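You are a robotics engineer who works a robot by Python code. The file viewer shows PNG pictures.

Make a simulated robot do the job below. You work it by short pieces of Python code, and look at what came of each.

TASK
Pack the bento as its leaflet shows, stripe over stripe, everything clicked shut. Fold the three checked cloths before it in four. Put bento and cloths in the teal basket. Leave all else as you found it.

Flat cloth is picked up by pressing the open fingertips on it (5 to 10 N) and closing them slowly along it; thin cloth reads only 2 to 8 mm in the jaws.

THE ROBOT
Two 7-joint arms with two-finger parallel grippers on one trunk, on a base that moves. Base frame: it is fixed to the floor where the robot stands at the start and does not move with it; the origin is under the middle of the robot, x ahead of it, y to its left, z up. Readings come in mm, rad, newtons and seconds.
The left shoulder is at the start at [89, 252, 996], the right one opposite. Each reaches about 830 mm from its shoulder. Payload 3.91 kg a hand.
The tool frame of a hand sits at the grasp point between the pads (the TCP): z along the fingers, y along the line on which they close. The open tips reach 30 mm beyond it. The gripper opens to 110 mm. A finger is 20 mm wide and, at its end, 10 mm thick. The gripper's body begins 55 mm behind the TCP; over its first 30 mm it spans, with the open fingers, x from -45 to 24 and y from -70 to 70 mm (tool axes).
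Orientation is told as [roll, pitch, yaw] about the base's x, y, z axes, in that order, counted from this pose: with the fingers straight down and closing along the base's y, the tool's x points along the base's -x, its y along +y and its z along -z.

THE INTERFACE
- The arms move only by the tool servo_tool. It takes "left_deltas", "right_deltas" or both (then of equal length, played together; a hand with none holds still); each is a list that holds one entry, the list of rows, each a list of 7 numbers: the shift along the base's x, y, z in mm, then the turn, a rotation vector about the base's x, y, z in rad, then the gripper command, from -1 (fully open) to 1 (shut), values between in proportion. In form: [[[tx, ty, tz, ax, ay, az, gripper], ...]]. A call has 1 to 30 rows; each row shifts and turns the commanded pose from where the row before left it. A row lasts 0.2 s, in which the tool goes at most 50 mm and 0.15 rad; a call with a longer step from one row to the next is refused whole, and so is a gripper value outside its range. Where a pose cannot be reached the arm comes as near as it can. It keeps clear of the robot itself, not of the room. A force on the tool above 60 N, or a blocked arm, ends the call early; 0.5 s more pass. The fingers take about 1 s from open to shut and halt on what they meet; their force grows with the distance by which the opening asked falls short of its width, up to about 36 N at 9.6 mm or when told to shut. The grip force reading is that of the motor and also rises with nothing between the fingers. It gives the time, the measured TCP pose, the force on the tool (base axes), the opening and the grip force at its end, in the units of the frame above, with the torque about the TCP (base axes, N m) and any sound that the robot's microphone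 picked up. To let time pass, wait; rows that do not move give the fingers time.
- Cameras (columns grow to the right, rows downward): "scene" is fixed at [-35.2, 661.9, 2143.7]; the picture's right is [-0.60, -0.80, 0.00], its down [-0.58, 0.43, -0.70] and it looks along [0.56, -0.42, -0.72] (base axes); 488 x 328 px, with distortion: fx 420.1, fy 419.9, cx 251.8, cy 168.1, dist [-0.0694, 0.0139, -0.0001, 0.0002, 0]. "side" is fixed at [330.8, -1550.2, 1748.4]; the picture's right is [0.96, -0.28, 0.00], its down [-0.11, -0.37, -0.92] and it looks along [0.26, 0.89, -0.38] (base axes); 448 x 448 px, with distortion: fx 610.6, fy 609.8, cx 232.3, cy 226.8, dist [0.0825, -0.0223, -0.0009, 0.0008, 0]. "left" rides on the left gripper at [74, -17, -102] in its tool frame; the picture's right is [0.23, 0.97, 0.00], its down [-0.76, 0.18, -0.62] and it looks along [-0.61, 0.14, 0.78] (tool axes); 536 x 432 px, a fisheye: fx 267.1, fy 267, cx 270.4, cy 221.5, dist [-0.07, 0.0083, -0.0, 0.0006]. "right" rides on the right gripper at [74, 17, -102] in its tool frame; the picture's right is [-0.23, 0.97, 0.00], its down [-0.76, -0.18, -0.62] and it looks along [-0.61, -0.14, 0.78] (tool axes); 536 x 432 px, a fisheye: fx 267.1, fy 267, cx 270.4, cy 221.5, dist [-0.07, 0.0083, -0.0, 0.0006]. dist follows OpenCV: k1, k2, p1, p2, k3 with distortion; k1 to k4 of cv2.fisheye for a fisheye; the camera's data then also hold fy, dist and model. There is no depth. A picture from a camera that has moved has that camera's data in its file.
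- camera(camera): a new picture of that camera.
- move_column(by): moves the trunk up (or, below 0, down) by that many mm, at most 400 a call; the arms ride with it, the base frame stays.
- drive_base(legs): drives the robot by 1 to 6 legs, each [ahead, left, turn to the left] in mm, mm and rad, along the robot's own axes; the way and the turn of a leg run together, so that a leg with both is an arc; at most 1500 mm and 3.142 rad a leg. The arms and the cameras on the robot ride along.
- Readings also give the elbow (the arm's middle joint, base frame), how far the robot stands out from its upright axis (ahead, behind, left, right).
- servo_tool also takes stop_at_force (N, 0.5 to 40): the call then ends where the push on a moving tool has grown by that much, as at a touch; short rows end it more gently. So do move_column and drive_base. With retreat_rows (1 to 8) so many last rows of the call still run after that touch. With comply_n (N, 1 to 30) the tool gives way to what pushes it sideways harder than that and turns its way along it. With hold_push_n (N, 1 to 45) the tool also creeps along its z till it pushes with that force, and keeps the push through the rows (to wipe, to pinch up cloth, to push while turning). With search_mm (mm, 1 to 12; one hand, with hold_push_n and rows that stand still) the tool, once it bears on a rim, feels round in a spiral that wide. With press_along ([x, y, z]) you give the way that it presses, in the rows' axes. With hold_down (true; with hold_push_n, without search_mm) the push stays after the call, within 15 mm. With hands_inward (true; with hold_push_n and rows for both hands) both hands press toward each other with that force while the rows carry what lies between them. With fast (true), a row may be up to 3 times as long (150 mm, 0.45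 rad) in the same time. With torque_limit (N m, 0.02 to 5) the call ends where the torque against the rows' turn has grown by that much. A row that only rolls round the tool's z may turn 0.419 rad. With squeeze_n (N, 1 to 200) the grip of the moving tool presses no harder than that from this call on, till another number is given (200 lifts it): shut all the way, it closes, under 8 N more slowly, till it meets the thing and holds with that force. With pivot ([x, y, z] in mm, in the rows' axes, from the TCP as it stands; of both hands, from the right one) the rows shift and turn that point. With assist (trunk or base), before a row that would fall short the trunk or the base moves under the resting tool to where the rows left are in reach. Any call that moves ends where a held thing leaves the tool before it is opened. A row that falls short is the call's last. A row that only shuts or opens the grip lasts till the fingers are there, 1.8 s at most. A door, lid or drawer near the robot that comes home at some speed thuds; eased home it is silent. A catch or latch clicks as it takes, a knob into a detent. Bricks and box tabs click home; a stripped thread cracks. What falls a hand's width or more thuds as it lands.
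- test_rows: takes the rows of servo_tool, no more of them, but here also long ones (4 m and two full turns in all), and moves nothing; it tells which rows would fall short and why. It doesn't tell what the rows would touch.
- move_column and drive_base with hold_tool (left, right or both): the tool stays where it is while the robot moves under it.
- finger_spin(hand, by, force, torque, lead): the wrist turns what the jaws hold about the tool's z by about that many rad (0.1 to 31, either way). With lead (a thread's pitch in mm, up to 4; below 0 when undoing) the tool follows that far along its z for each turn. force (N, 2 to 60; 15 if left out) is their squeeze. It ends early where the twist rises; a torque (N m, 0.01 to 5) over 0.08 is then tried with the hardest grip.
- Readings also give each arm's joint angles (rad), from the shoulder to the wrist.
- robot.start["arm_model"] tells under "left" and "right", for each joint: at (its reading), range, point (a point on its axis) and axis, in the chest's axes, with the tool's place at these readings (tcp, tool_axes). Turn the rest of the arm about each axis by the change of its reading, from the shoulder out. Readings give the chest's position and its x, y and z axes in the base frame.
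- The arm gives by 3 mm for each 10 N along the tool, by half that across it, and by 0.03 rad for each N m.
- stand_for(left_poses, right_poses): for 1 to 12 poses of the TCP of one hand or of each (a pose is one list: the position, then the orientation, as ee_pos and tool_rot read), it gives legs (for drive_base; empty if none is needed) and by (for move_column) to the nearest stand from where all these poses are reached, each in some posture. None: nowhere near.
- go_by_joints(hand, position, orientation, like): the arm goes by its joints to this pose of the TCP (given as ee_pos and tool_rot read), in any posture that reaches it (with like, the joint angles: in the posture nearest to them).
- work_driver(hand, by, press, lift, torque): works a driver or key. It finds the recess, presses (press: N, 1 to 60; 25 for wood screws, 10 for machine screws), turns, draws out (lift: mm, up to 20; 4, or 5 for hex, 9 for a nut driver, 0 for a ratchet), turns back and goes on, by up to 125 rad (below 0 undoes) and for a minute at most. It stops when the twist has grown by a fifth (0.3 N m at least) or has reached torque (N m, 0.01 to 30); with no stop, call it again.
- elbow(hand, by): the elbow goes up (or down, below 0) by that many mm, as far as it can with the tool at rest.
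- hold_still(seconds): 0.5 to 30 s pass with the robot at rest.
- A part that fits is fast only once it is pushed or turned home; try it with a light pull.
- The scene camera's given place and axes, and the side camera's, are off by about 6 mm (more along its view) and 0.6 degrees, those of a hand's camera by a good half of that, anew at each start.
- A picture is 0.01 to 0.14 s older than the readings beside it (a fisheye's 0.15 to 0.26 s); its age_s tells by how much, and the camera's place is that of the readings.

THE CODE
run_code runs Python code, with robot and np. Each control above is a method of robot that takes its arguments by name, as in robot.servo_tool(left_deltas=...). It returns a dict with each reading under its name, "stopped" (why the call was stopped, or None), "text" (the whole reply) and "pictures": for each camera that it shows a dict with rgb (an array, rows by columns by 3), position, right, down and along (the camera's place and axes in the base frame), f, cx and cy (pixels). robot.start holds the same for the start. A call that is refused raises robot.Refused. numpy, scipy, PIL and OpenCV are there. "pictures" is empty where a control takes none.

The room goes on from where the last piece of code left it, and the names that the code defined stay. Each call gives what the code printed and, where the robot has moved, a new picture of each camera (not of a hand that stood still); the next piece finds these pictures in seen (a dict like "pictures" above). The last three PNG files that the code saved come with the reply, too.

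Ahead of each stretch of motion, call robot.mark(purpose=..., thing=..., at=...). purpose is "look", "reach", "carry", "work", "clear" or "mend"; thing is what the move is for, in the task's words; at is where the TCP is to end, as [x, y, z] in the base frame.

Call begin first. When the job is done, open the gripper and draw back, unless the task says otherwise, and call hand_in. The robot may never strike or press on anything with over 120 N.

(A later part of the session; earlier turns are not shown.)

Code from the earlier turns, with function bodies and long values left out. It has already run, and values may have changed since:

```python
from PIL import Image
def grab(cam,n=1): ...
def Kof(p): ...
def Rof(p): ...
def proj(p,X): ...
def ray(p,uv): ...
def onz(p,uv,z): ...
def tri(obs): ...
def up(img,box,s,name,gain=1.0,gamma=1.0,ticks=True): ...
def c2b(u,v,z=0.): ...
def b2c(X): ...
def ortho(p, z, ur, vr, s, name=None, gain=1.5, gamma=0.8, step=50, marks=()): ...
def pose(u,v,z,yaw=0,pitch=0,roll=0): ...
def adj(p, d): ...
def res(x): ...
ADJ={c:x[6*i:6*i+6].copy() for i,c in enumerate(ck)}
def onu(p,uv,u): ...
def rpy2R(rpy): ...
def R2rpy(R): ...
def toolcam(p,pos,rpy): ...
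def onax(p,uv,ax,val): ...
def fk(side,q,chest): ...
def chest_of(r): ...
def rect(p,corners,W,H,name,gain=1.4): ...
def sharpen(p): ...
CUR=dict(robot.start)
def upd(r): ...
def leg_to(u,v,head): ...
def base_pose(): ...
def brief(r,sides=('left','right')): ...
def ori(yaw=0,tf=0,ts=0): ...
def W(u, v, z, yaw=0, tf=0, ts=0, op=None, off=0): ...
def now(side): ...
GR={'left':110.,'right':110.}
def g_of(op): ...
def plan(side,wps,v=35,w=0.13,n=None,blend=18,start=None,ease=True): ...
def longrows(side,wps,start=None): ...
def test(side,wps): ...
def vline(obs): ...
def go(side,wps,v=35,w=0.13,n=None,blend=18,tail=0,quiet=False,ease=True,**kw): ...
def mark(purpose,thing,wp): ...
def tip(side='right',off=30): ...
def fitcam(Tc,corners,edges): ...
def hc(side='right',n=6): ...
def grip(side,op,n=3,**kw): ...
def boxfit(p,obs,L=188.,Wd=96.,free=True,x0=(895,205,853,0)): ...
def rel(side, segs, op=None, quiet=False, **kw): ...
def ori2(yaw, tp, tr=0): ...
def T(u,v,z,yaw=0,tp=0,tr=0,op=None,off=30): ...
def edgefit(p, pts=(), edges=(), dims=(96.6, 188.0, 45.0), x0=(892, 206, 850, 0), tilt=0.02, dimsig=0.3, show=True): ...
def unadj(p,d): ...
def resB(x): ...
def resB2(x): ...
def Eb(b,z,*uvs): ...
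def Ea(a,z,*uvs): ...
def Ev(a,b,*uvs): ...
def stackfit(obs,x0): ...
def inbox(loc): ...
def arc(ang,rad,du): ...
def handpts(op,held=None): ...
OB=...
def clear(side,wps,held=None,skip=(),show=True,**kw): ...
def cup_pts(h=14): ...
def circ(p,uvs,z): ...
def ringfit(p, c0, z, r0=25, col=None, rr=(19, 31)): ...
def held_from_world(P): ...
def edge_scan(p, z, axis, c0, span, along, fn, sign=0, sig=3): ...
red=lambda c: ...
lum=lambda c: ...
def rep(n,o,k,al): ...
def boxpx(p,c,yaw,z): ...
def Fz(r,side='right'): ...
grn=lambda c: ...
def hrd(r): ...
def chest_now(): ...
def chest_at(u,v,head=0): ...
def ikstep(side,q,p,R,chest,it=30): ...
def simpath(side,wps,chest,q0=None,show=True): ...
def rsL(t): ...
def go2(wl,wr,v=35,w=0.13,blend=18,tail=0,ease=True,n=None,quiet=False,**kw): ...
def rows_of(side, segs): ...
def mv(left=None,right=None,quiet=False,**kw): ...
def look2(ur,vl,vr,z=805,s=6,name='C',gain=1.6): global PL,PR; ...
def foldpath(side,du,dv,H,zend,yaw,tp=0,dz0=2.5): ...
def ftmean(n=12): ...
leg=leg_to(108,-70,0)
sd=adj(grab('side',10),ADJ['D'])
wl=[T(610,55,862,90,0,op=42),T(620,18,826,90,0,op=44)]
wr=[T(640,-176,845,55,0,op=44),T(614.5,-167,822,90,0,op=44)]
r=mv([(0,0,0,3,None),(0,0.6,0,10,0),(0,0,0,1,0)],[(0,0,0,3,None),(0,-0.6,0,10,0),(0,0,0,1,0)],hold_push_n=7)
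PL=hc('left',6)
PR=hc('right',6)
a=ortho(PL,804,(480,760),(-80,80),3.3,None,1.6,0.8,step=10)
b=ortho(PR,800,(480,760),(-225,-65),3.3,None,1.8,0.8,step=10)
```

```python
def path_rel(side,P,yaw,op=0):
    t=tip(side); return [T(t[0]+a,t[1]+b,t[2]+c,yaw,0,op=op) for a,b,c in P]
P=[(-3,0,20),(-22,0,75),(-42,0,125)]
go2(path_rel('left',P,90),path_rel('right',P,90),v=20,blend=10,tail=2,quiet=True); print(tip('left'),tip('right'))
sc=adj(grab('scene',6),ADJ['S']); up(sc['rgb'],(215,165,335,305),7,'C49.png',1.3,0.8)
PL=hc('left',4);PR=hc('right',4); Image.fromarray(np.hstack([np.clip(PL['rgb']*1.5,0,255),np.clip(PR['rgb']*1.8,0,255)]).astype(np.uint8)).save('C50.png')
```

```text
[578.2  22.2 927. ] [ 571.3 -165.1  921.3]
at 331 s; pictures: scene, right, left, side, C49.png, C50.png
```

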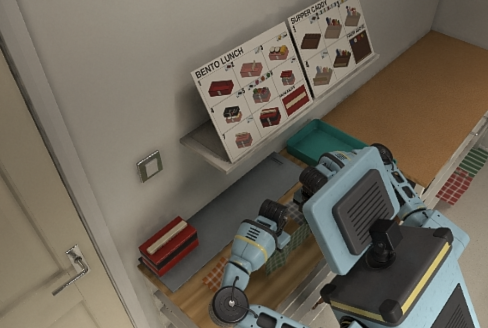

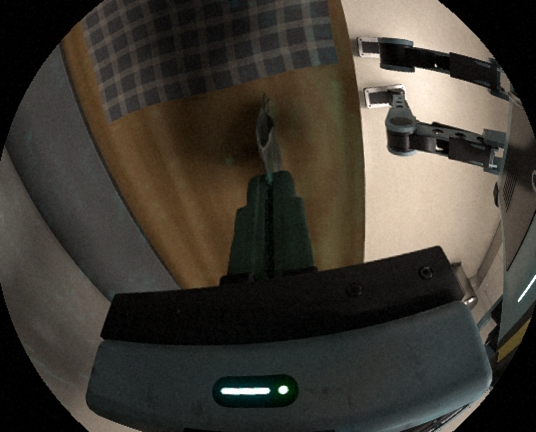

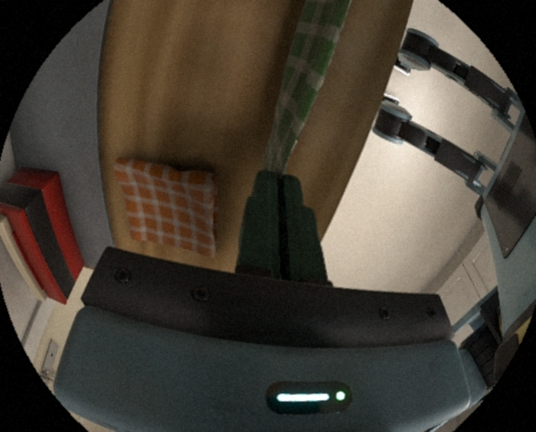

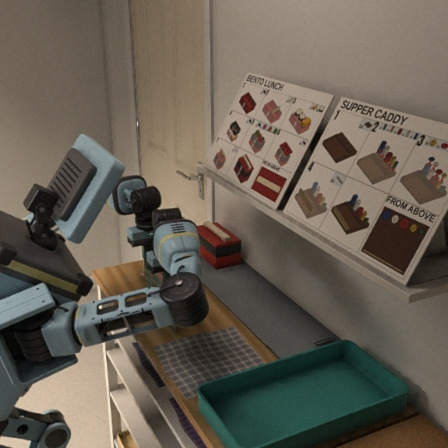

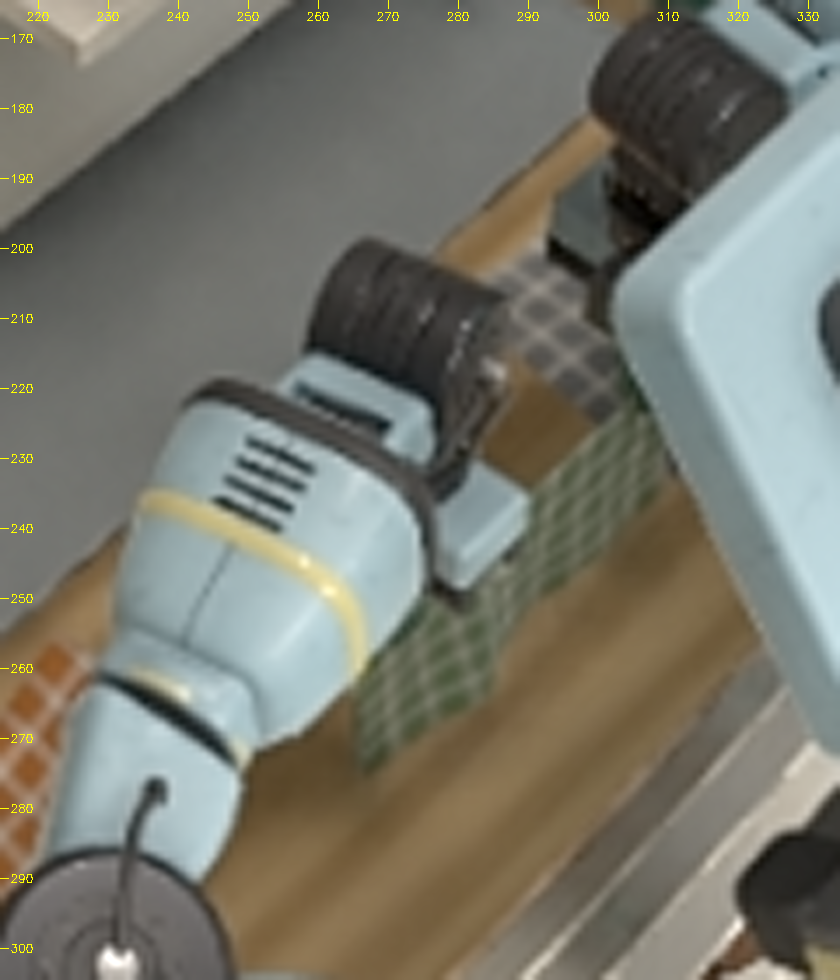

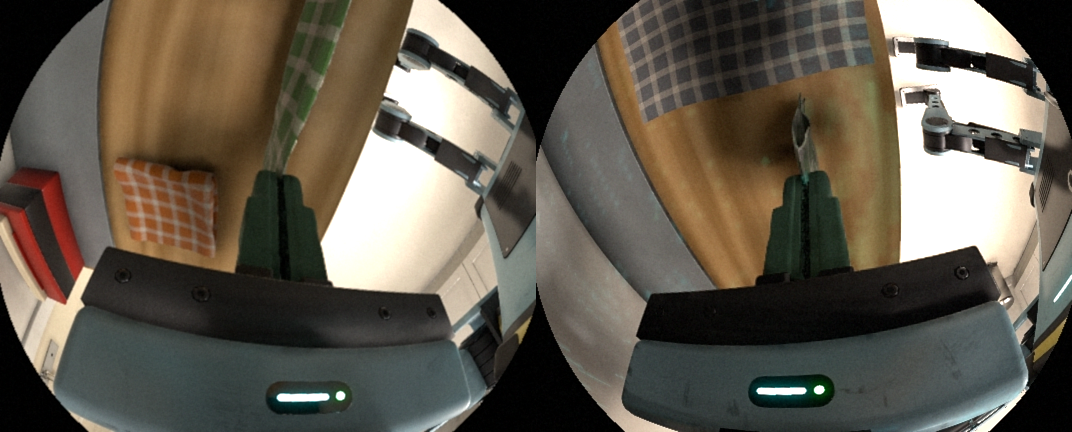

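```python
P=[(18,0,-13),(80,0,-66),(118,0,-97),(134,0,-111)]
go2(path_rel('left',P,90),path_rel('right',P,90),v=16,blend=7,quiet=True); print(tip('left'),tip('right'))
mark('clear','green checked cloth',T(725,-165,845,90,0))
GR['left']=GR['right']=3
S=[(1,0,-1,1,7),(14,0,0,4,35),(2,0,10,1,35),(0,0,20,1,35),(0,0,0,2,35)]
r=mv(S,S)
PL=hc('left',6); PR=hc('right',6)
a=ortho(PL,805,(570,770),(-80,80),3.3,None,1.6,0.8,step=10); b=ortho(PR,801,(570,770),(-225,-65),3.3,None,1.8,0.8,step=10)
Image.fromarray(np.hstack([a,b])).save('C51.png')
```

```text
[712.1  23.  815.7] [ 704.3 -164.8  809.8]
t 336.2 None []
   left tip [729.5  23.  844.9] F [ 0.1 -0.1  0. ] T [0.02, 0.01, -0.01] open 35.4 gf 0.0
   right tip [ 722.6 -165.2  839.3] F [ 0.1  0.1 -0.4] T [-0.01, 0.01, 0.01] open 35.4 gf 0.0
at 336 s; pictures: scene, right, left, side, C51.png
```

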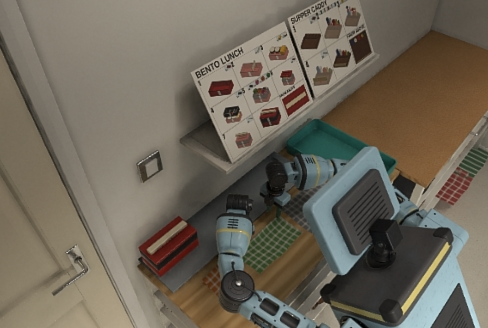

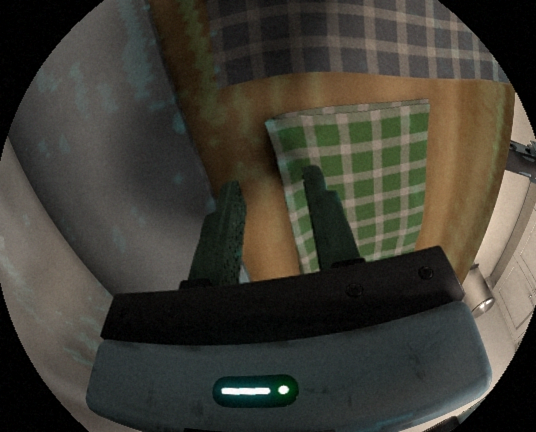

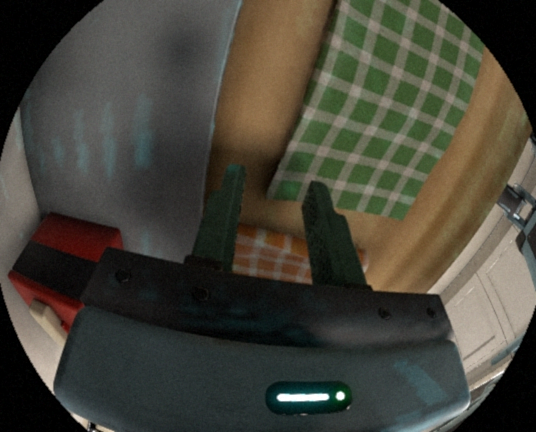

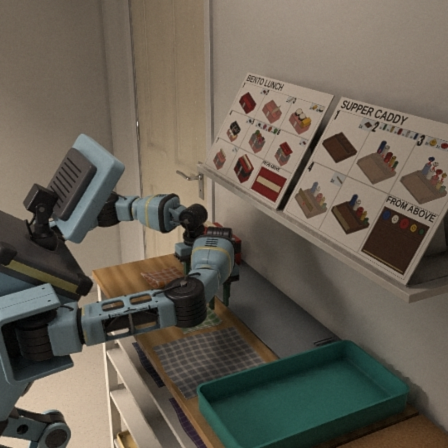

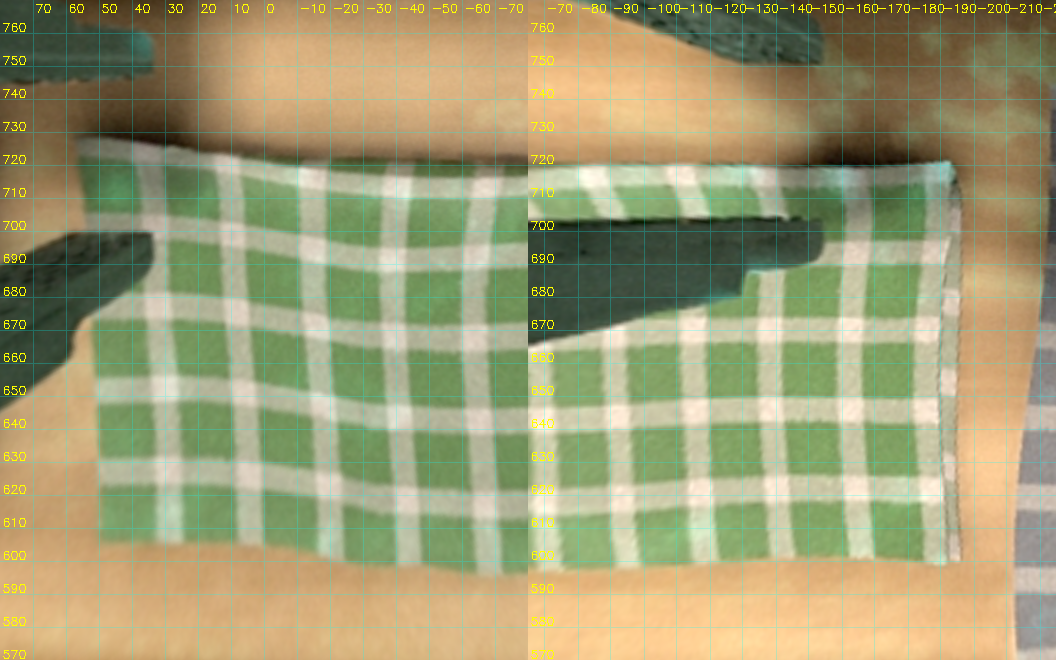

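```python
mark('reach','green checked cloth',T(660,-70,802,0,0))
wl=[T(700,60,870,90,0,op=38),T(610,130,880,90,0,op=44)]; wr=[T(705,-140,850,65,0,op=40),T(660,-70,830,0,0,op=44)]
go2(wl,wr,v=35,w=0.14,tail=2,quiet=True); print(tip('left'),tip('right'))
PR=hc('right',8); ortho(PR,802,(570,760),(-220,85),3.6,'C52.png',1.8,0.8,step=10)
```

```text
[609.4 130.2 879.8] [659.  -69.9 829.6]
at 339 s; pictures: scene, right, left, side, C52.png
```

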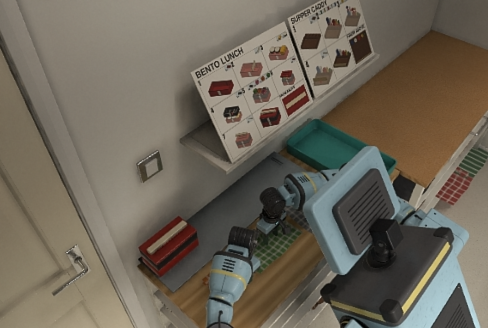

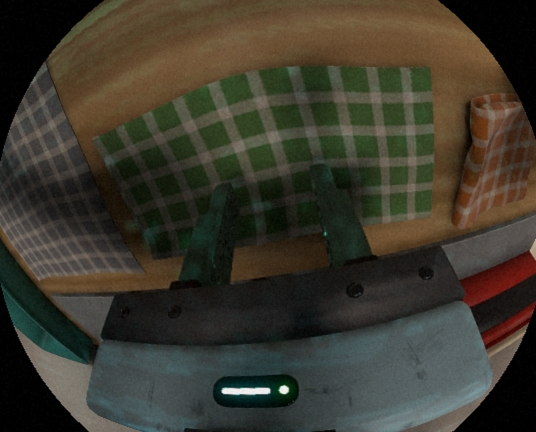

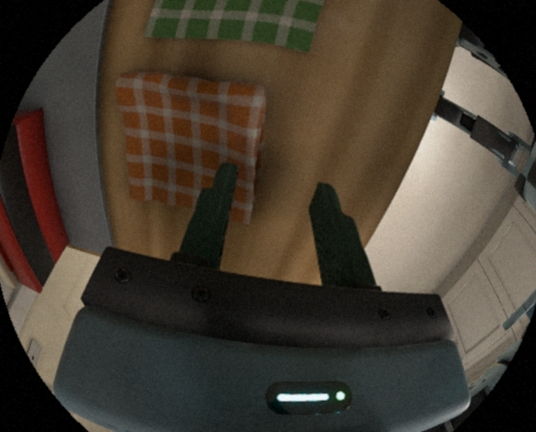

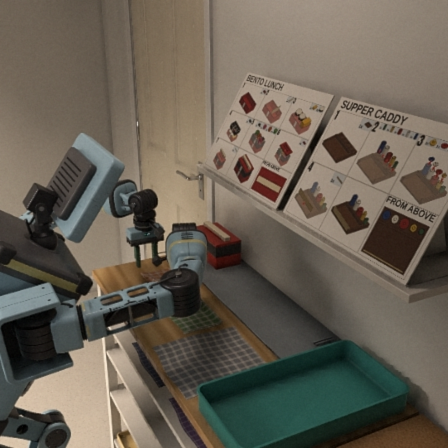

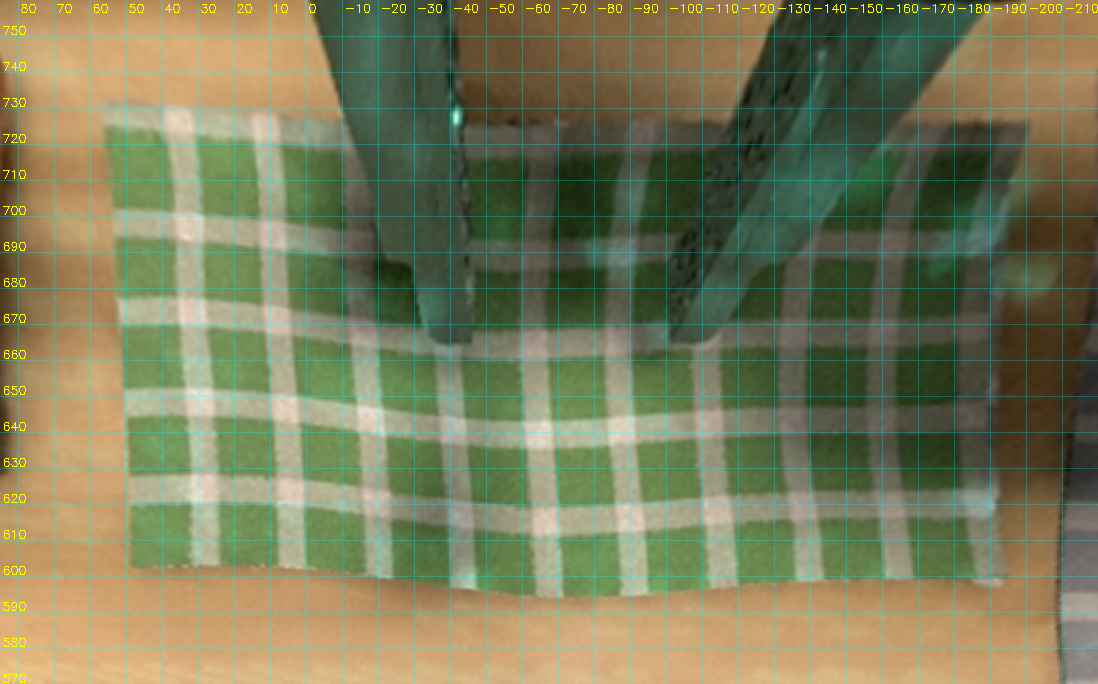

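```python
r=mv(right=[(0.3,1.5,-19,2,None),(0,0,-12,5,None)],stop_at_force=3)
mark('work','green checked cloth',T(659,-160,812,0,0))
r=mv(right=[(0,0,0,2,None),(1.2,0,0,10,0),(0,0,0,1,0)],hold_push_n=7)
PR=hc('right',4); up(PR['rgb'],(80,40,460,290),2.8,'C53.png',1.8,0.8)
if r['right_opening']>2.5:
    go('right',path_rel('right',[(0,3,20),(0,22,75),(0,44,125)],0),v=20,blend=10,tail=2,quiet=True); print(tip(),CUR['right_opening'])
    PR=hc('right',6); up(PR['rgb'],(150,40,400,290),3.6,'C54.png',1.8,0.8)
    sc=adj(grab('scene',6),ADJ['S']); up(sc['rgb'],(215,165,335,305),7,'C55.png',1.3,0.8)
```

```text
t 341.8 stopped in row 7 (right hand): the force on the tool changed by as much as was asked; the commanded pose now lies on the row's line, as far along as the tool got []
   right tip [659.7 -68.1 800.5] F [ 0.1 -0.5  0.7] T [-0.02, -0.02, 0.01] open 41.3 gf 0.4
t 351.0 None []
   right tip [660.4 -68.8 800.1] F [-0.1 -0.6  5.7] T [-0.02, 0.02, 0.02] open 3.4 gf 12.6
[661.  -24.6 922. ] 3.4
at 355 s; pictures: scene, right, side, C53.png, C54.png, C55.png
```

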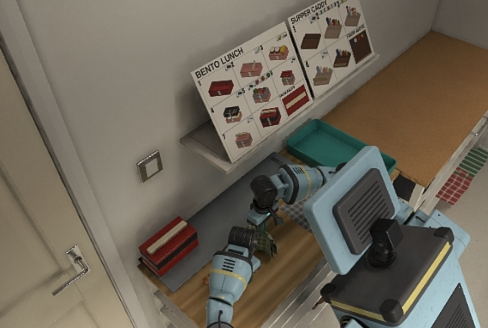

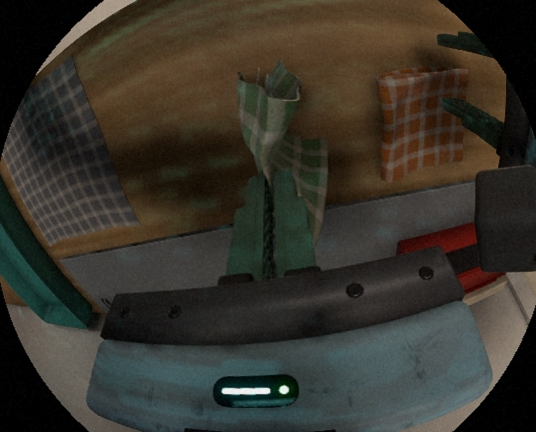

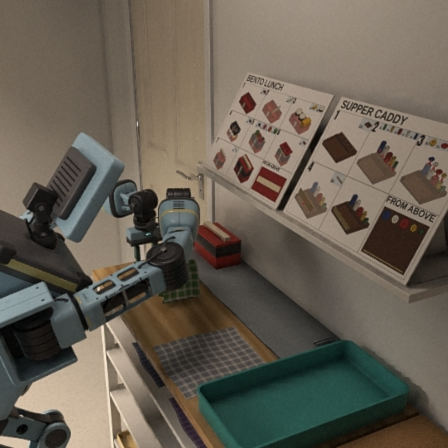

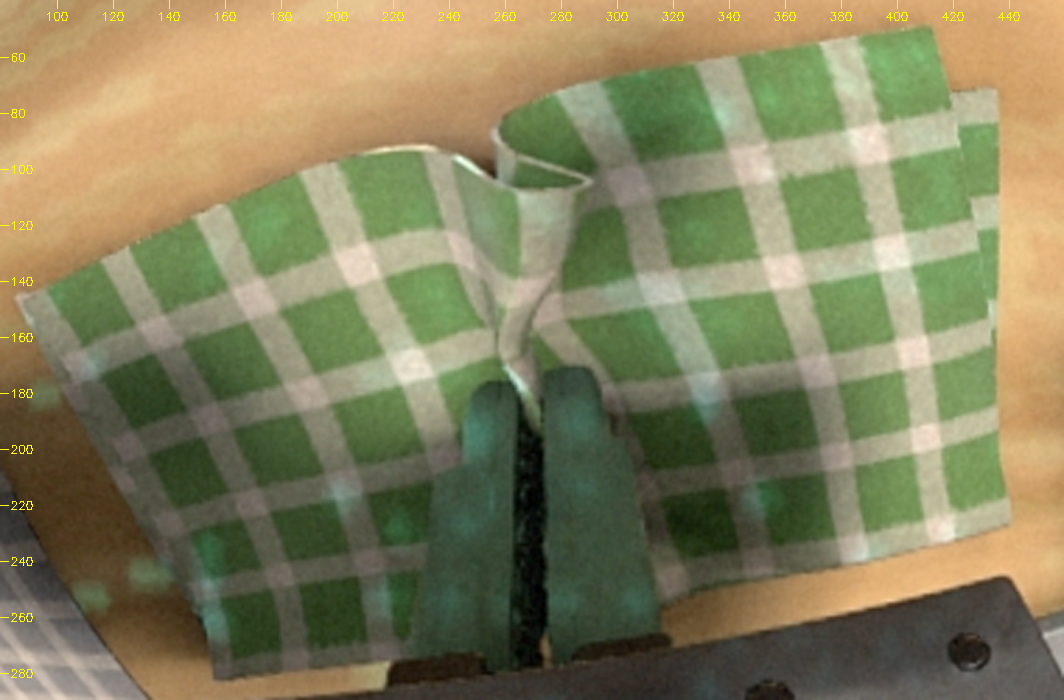

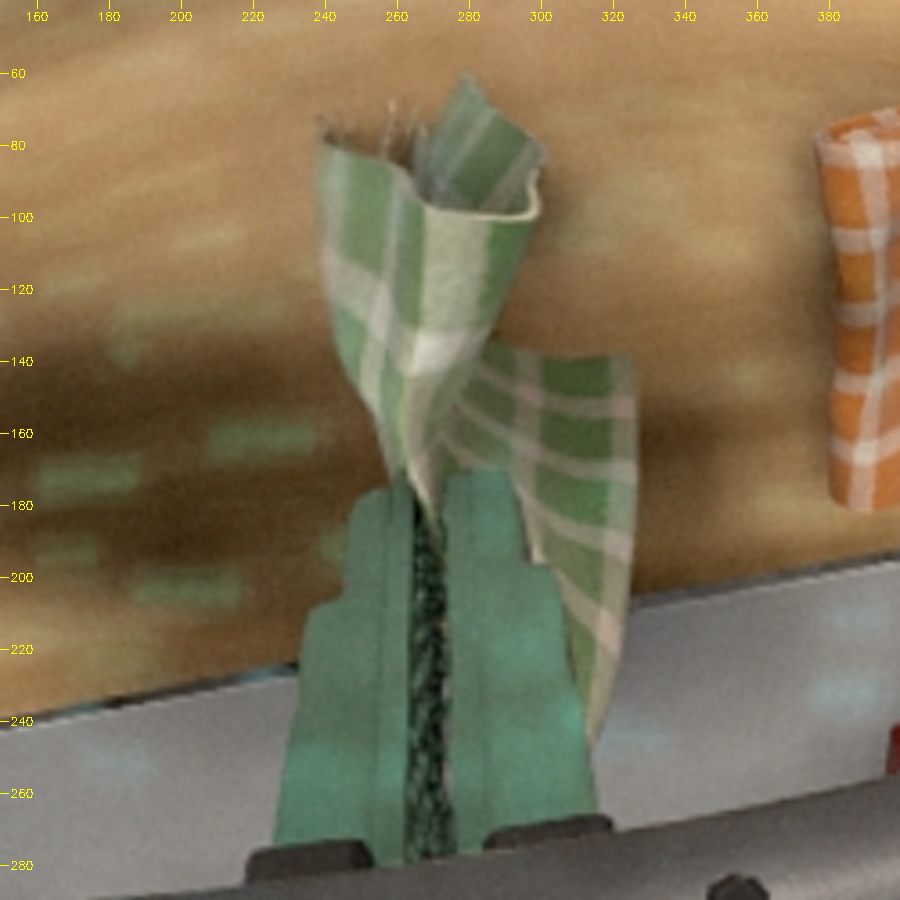

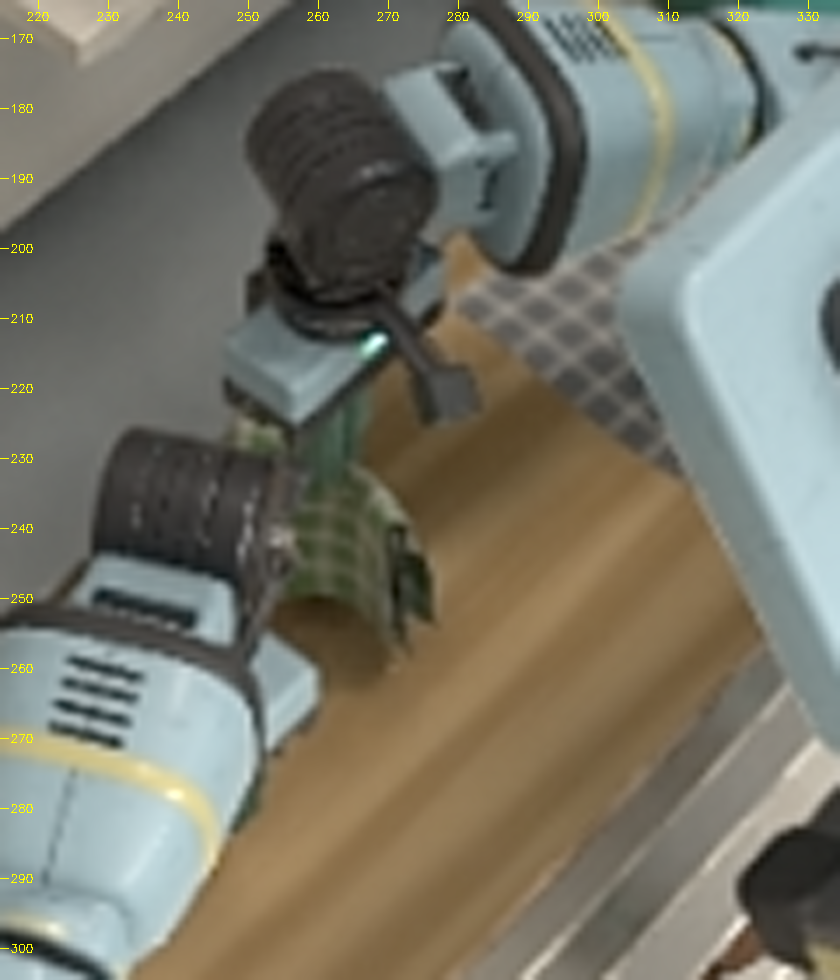

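```python
go('right',path_rel('right',[(0,-18,-13),(0,-82,-65),(0,-120,-95),(0,-136,-108)],0),v=15,blend=7,quiet=True); print(tip())
mark('clear','green checked cloth',T(660,-182,850,0,0))
GR['right']=4
r=mv(right=[(0,-1,-2,1,8),(0,-17,0,4,42),(0,-3,10,1,42),(0,0,28,1,42),(0,0,0,2,42)])
PR=hc('right',8); up(PR['rgb'],(200,20,500,270),3.5,'C56.png',1.8,0.8)
ortho(PR,804,(570,760),(-230,20),4,'C57.png',1.8,0.8,step=10)
```

```text
[ 660.2 -159.9  814.5]
t 359.9 None []
   right tip [ 660.1 -181.8  850.7] F [ 0.1 -0.  -0.2] T [0.0, 0.0, 0.0] open 42.1 gf 0.0
at 360 s; pictures: scene, right, side, C56.png, C57.png
```

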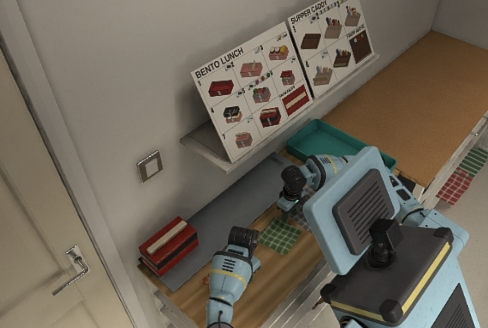

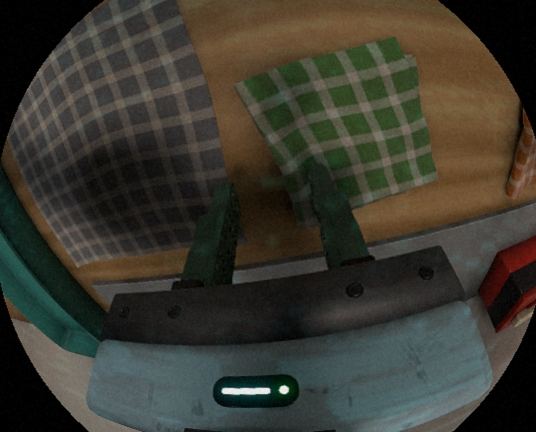

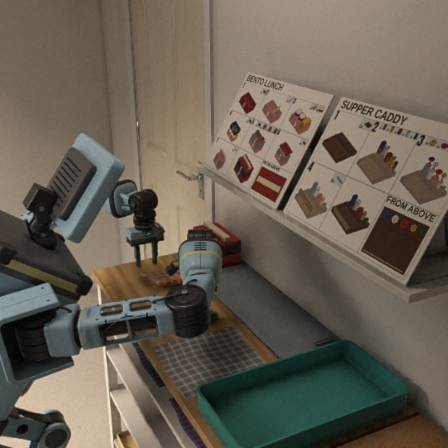

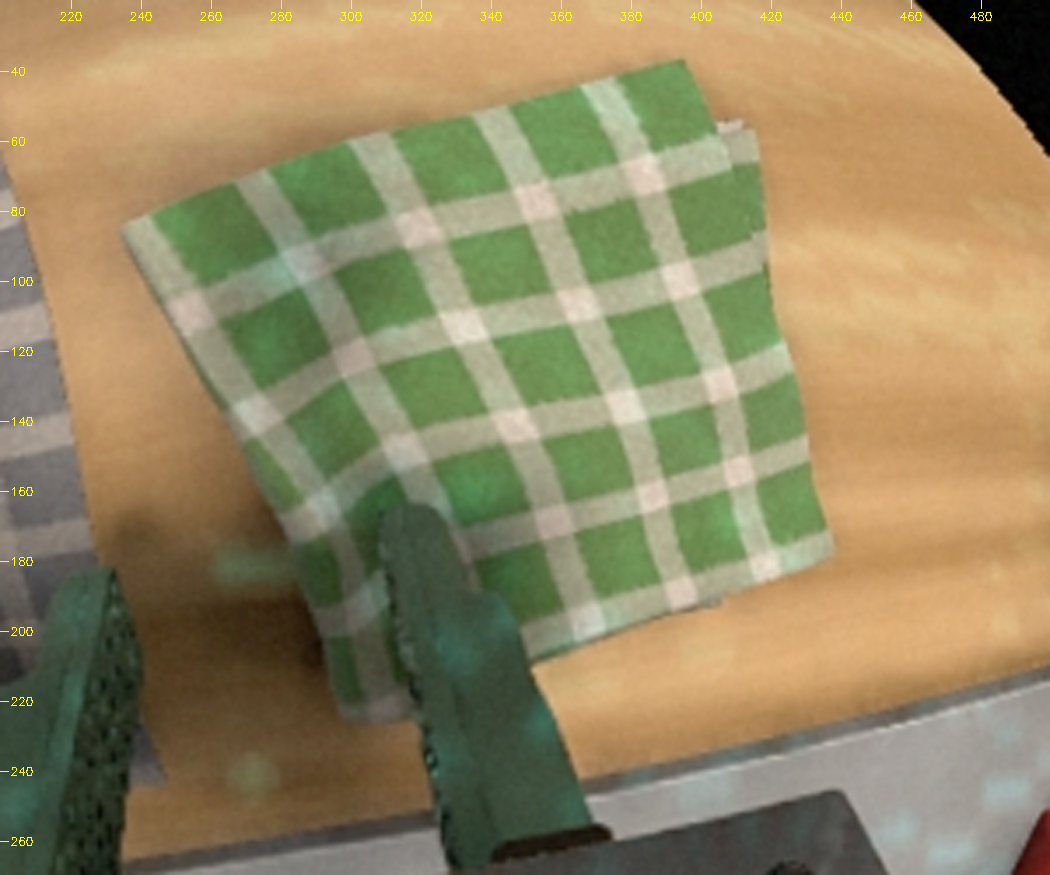

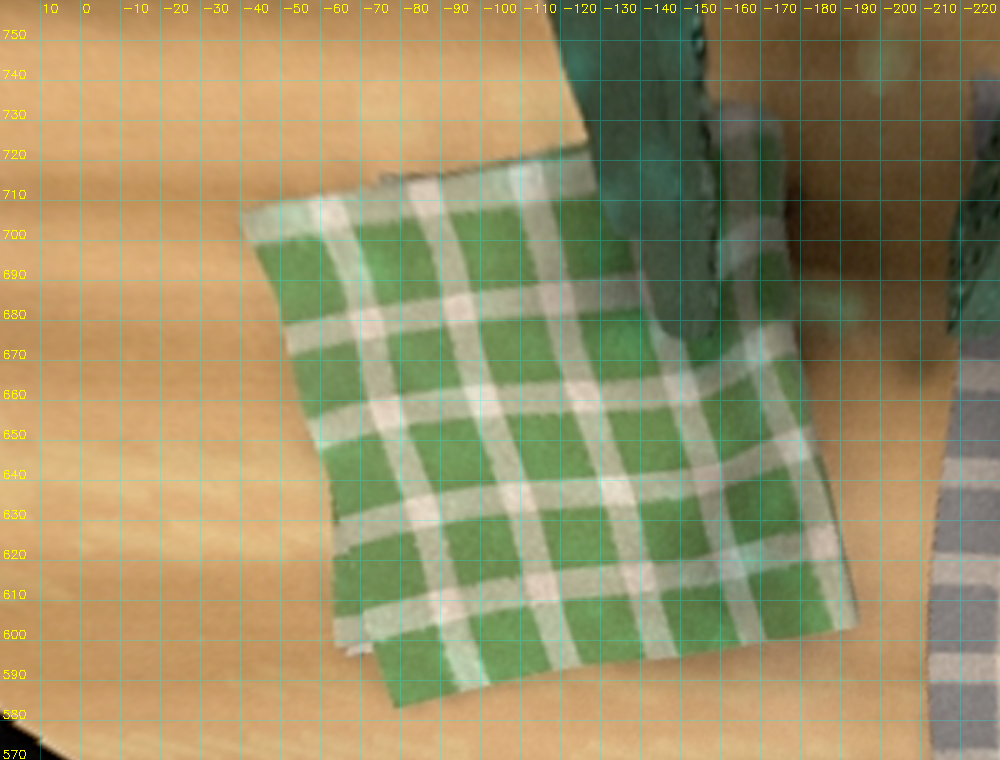

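```python
OB['greenC']=(583,725,-195,-40,800,824)
robot.mark(purpose='reach',thing='grey checked cloth',at=[float(a) for a in c2b(612,-430,860)])
leg=leg_to(108,-318,0); print(leg)
r=upd(robot.drive_base(legs=[leg])); print(r['stopped'],base_pose(), b2c([base_pose()[0],base_pose()[1],0]), tip('left'),tip('right'))
PR=hc('right',6); ortho(PR,800,(540,790),(-520,-160),3,'C58.png',1.8,0.8,step=20)
PL=hc('left',6); ortho(PL,808,(560,760),(-230,0),4,'C59.png',1.6,0.8,step=10)
```

```text
[-1.1711602345160286, -244.37874142471233, 0.009000000000000008]
None [168.7, -289.8, 0.196] [ 108.4 -317.3    0. ] [ 606.1 -111.1  879.8] [ 658.6 -421.9  850.4]
at 363 s; pictures: scene, right, left, side, C58.png, C59.png
```

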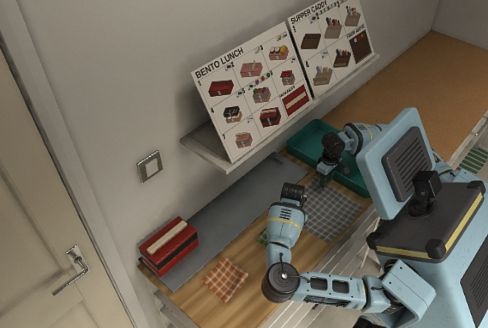

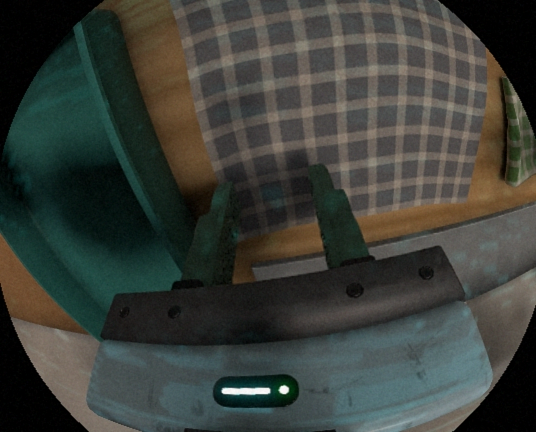

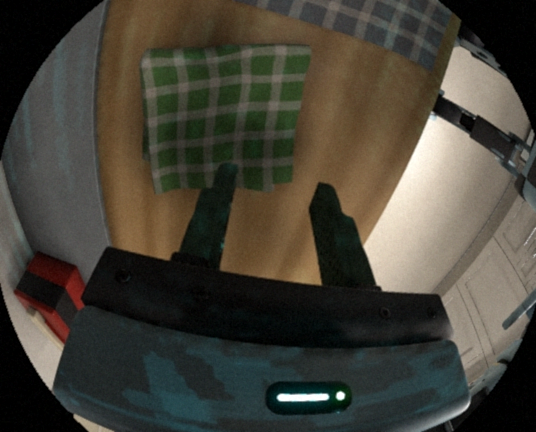

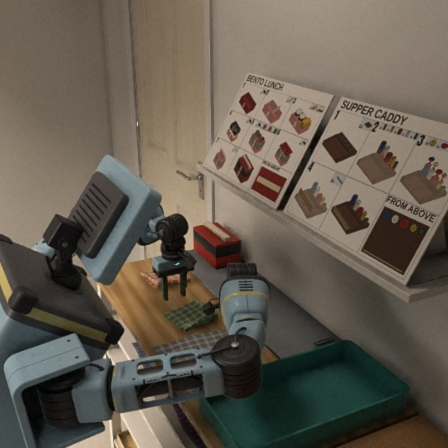

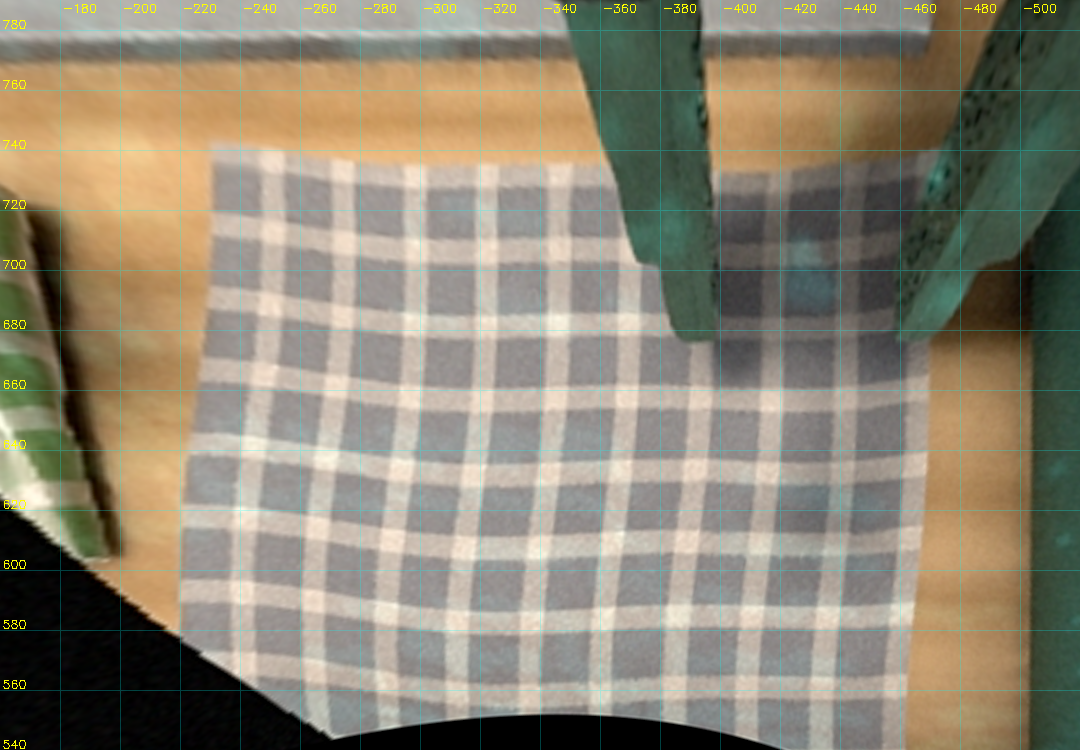

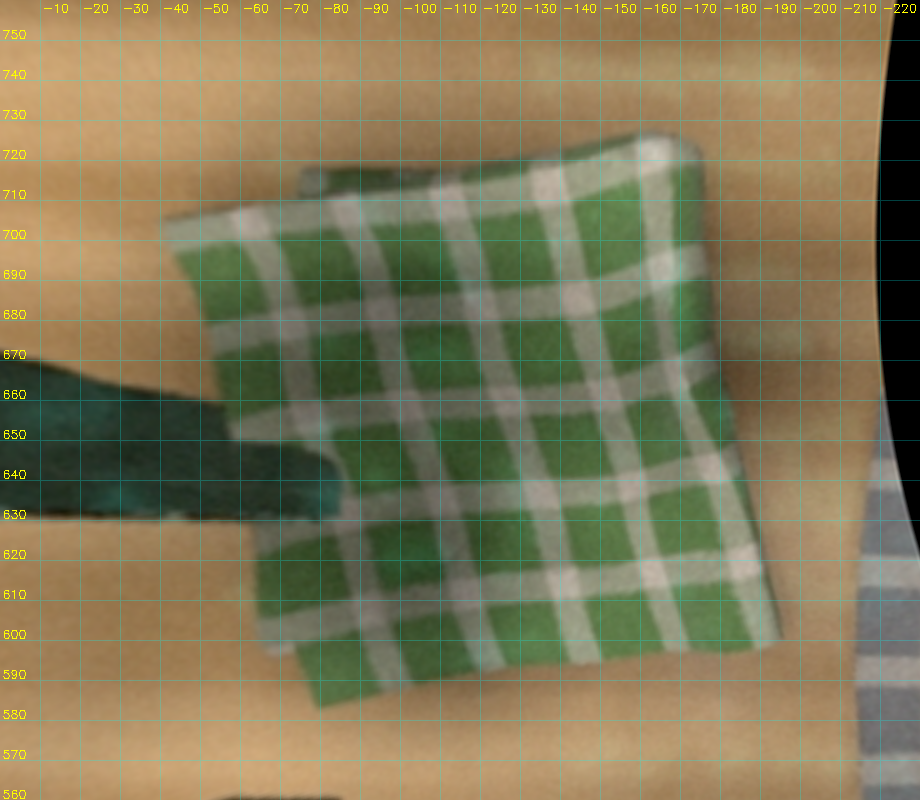

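```python
OB['bkL']=(497,945,-512,-498,800,872)
mark('reach','grey checked cloth',T(613,-436,801,90,0))
wl=[T(612,-200,865,90,0,op=44),T(620,-251,826,90,0,op=44)]; wr=[T(635,-428,842,55,0,op=44),T(613,-436,822,90,0,op=44)]
clear('left',wl); clear('right',wr)
go2(wl,wr,v=35,w=0.14,tail=2,quiet=True); print(tip('left'),tip('right'))
PL=hc('left',6); PR=hc('right',6)
a=ortho(PL,804,(480,760),(-310,-190),3.6,None,1.6,0.8,step=10); b=ortho(PR,800,(480,760),(-495,-375),3.6,None,1.8,0.8,step=10)
Image.fromarray(np.hstack([a,b])).save('C60.png')
```

```text
clearance {'counter': 21.0}
clearance {'counter': 17.0}
[ 620.1 -251.   825.6] [ 613.6 -436.1  822.3]
at 366 s; pictures: scene, right, left, side, C60.png
```

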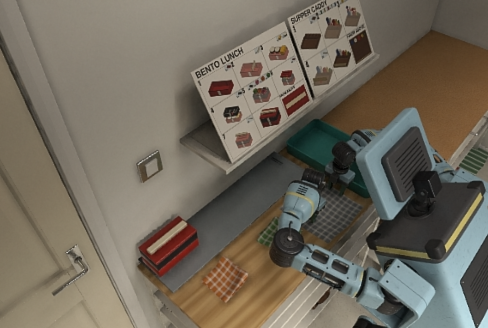

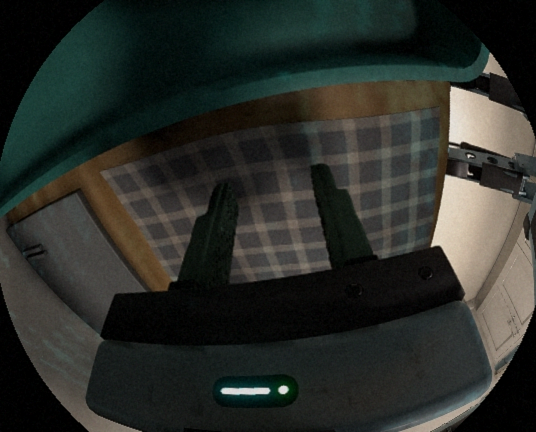

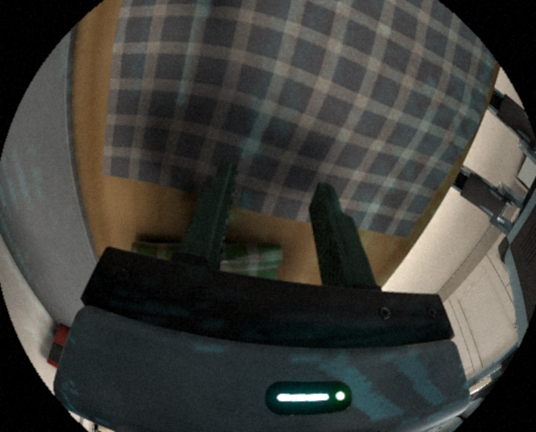

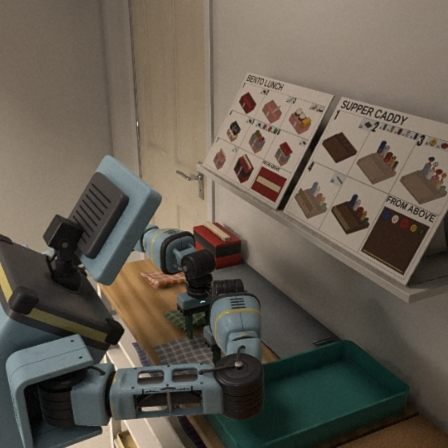

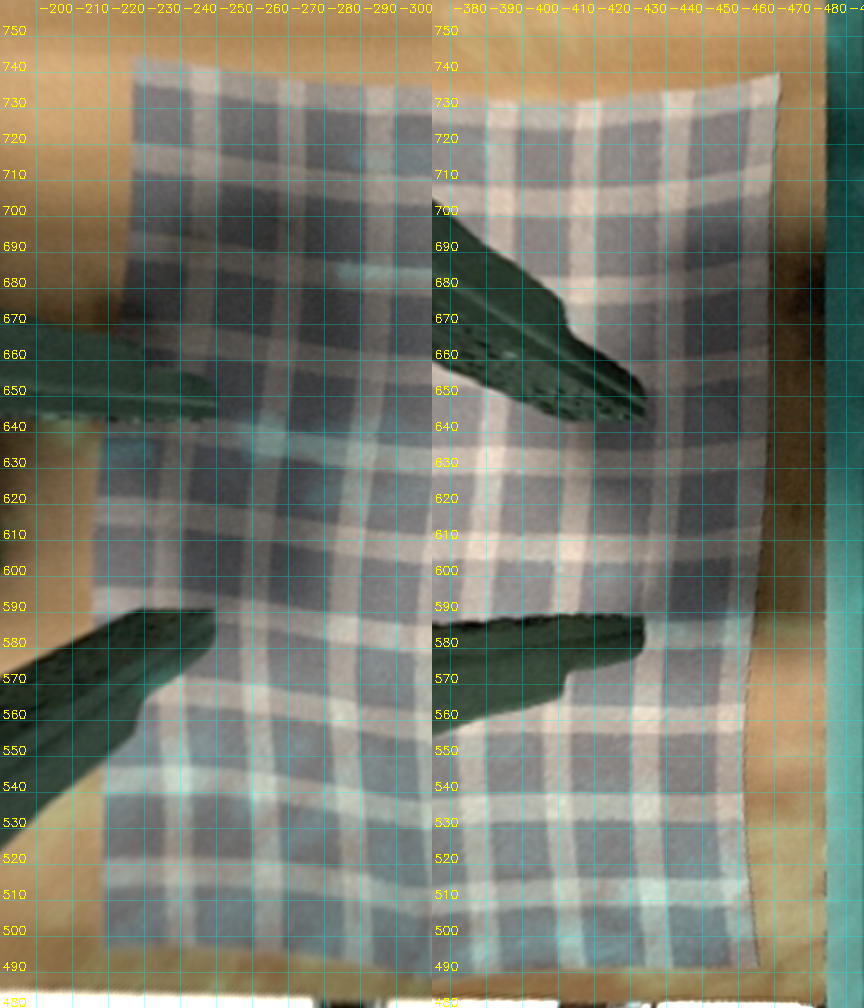

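```python
import inspect
print(GR)
print(tip('left'),tip('right'))
```

```text
{'left': 44, 'right': 44}
[ 620.1 -251.   825.6] [ 613.6 -436.1  822.3]
at 366 s; pictures: none, as the robot has not moved
```

```python
mark('reach','grey checked cloth',T(619,-248,805,90))
r=mv([(-1,3,-15,2,None),(0,0,-11,5,None)],[(-1.5,2,-15.5,2,None),(0,0,-11,5,None)],stop_at_force=3)
print(tip('left'),tip('right'))
```

```text
t 368.0 stopped in row 6 (left hand): the force on the tool changed by as much as was asked; the commanded pose now lies on the row's line, as far along as the tool got []
   left tip [ 618.9 -248.   805.9] F [ 0.2 -0.2  0.5] T [0.03, -0.01, -0.01] open 44.2 gf 0.1
   right tip [ 611.2 -433.5  801. ] F [0.  0.1 0. ] T [-0.03, 0.02, -0.01] open 44.2 gf 0.0
[ 618.9 -248.   805.9] [ 611.2 -433.5  801. ]
at 368 s; pictures: scene, right, left, side
```

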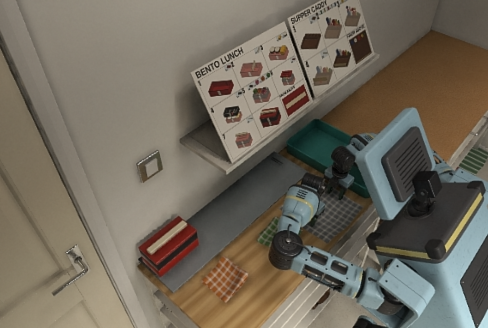

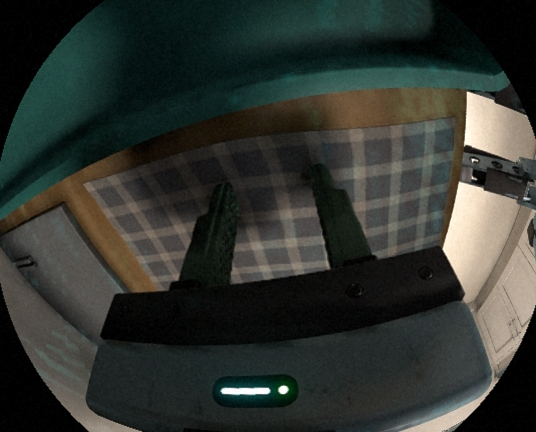

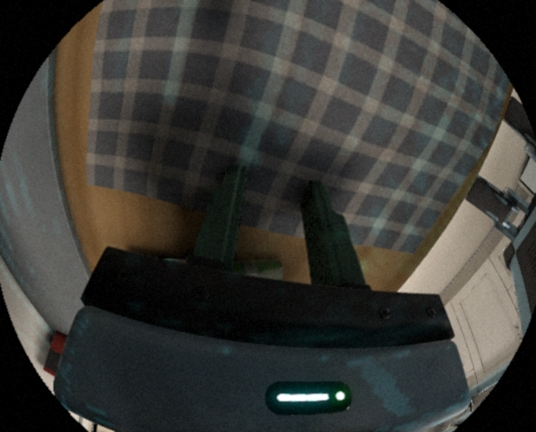

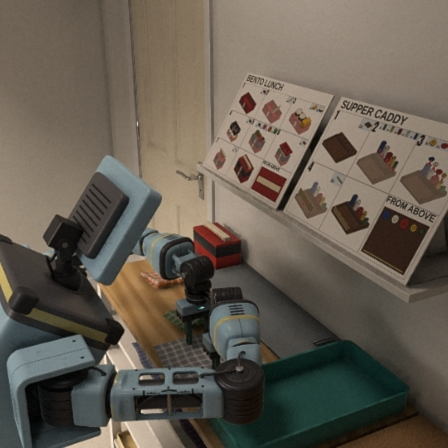

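```python
mark('work','grey checked cloth',T(577,-248,930,90))
r=mv([(0,0,0,3,None),(0,0.6,0,10,0),(0,0,0,1,0)],[(0,0,0,3,None),(0,-0.6,0,10,0),(0,0,0,1,0)],hold_push_n=7)
ok=(1.0<r['left_opening']<9) and (1.0<r['right_opening']<9) and not r['stopped']
print(ok)
if ok:
    P=[(-3,0,20),(-22,0,75),(-42,0,125)]
    r=go2(path_rel('left',P,90),path_rel('right',P,90),v=20,blend=10,tail=2)
    p=grab('side'); up(p['rgb'],(120,250,300,420),5,'a.png',1.5,0.8)
    p=grab('scene'); up(p['rgb'],(240,150,400,290),5,'b.png',1.5,0.8)
```

```text
t 374.7 None []
   left tip [ 619.4 -247.8  805.8] F [ 1.5 -1.7  7. ] T [-0.03, -0.1, -0.01] open 2.1 gf 35.8
   right tip [ 611.2 -434.3  799.7] F [-0.6  1.4  7.5] T [-0.03, 0.08, -0.01] open 2.1 gf 36.0
True
t 377.3 stopped: None
  left uvz [ 577.4 -247.4  957.1] rpy_c [ 0.3 -0.1 90.2] F_uvz [-0.3 -1.1  0. ] T [-0.07, -0.03, 0.0] open 2.1 gf 35.8 q [2.52, 0.43, -1.5, 1.78, -1.24, 1.7, -0.18] elb [ 494.6   45.7 1098.1]
  right uvz [ 569.2 -434.1  950.8] rpy_c [ 0.1  0.3 90. ] F_uvz [ 0.2  1.1 -0.2] T [0.06, 0.03, -0.01] open 2.1 gf 36.3 q [2.43, 0.56, -1.41, 1.89, 1.86, -1.78, -0.19] elb [ 483.5 -721.4 1070. ]
  | left joints allow a turn about the tool's z of: [2.793, -3.316] | right joints allow a turn about the tool's z of: [3.316, -2.793] | stops so far: 1
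  tips [ 577.2 -247.4  927.1] [ 569.2 -434.2  920.8]
at 378 s; pictures: scene, right, left, side, a.png, b.png
```

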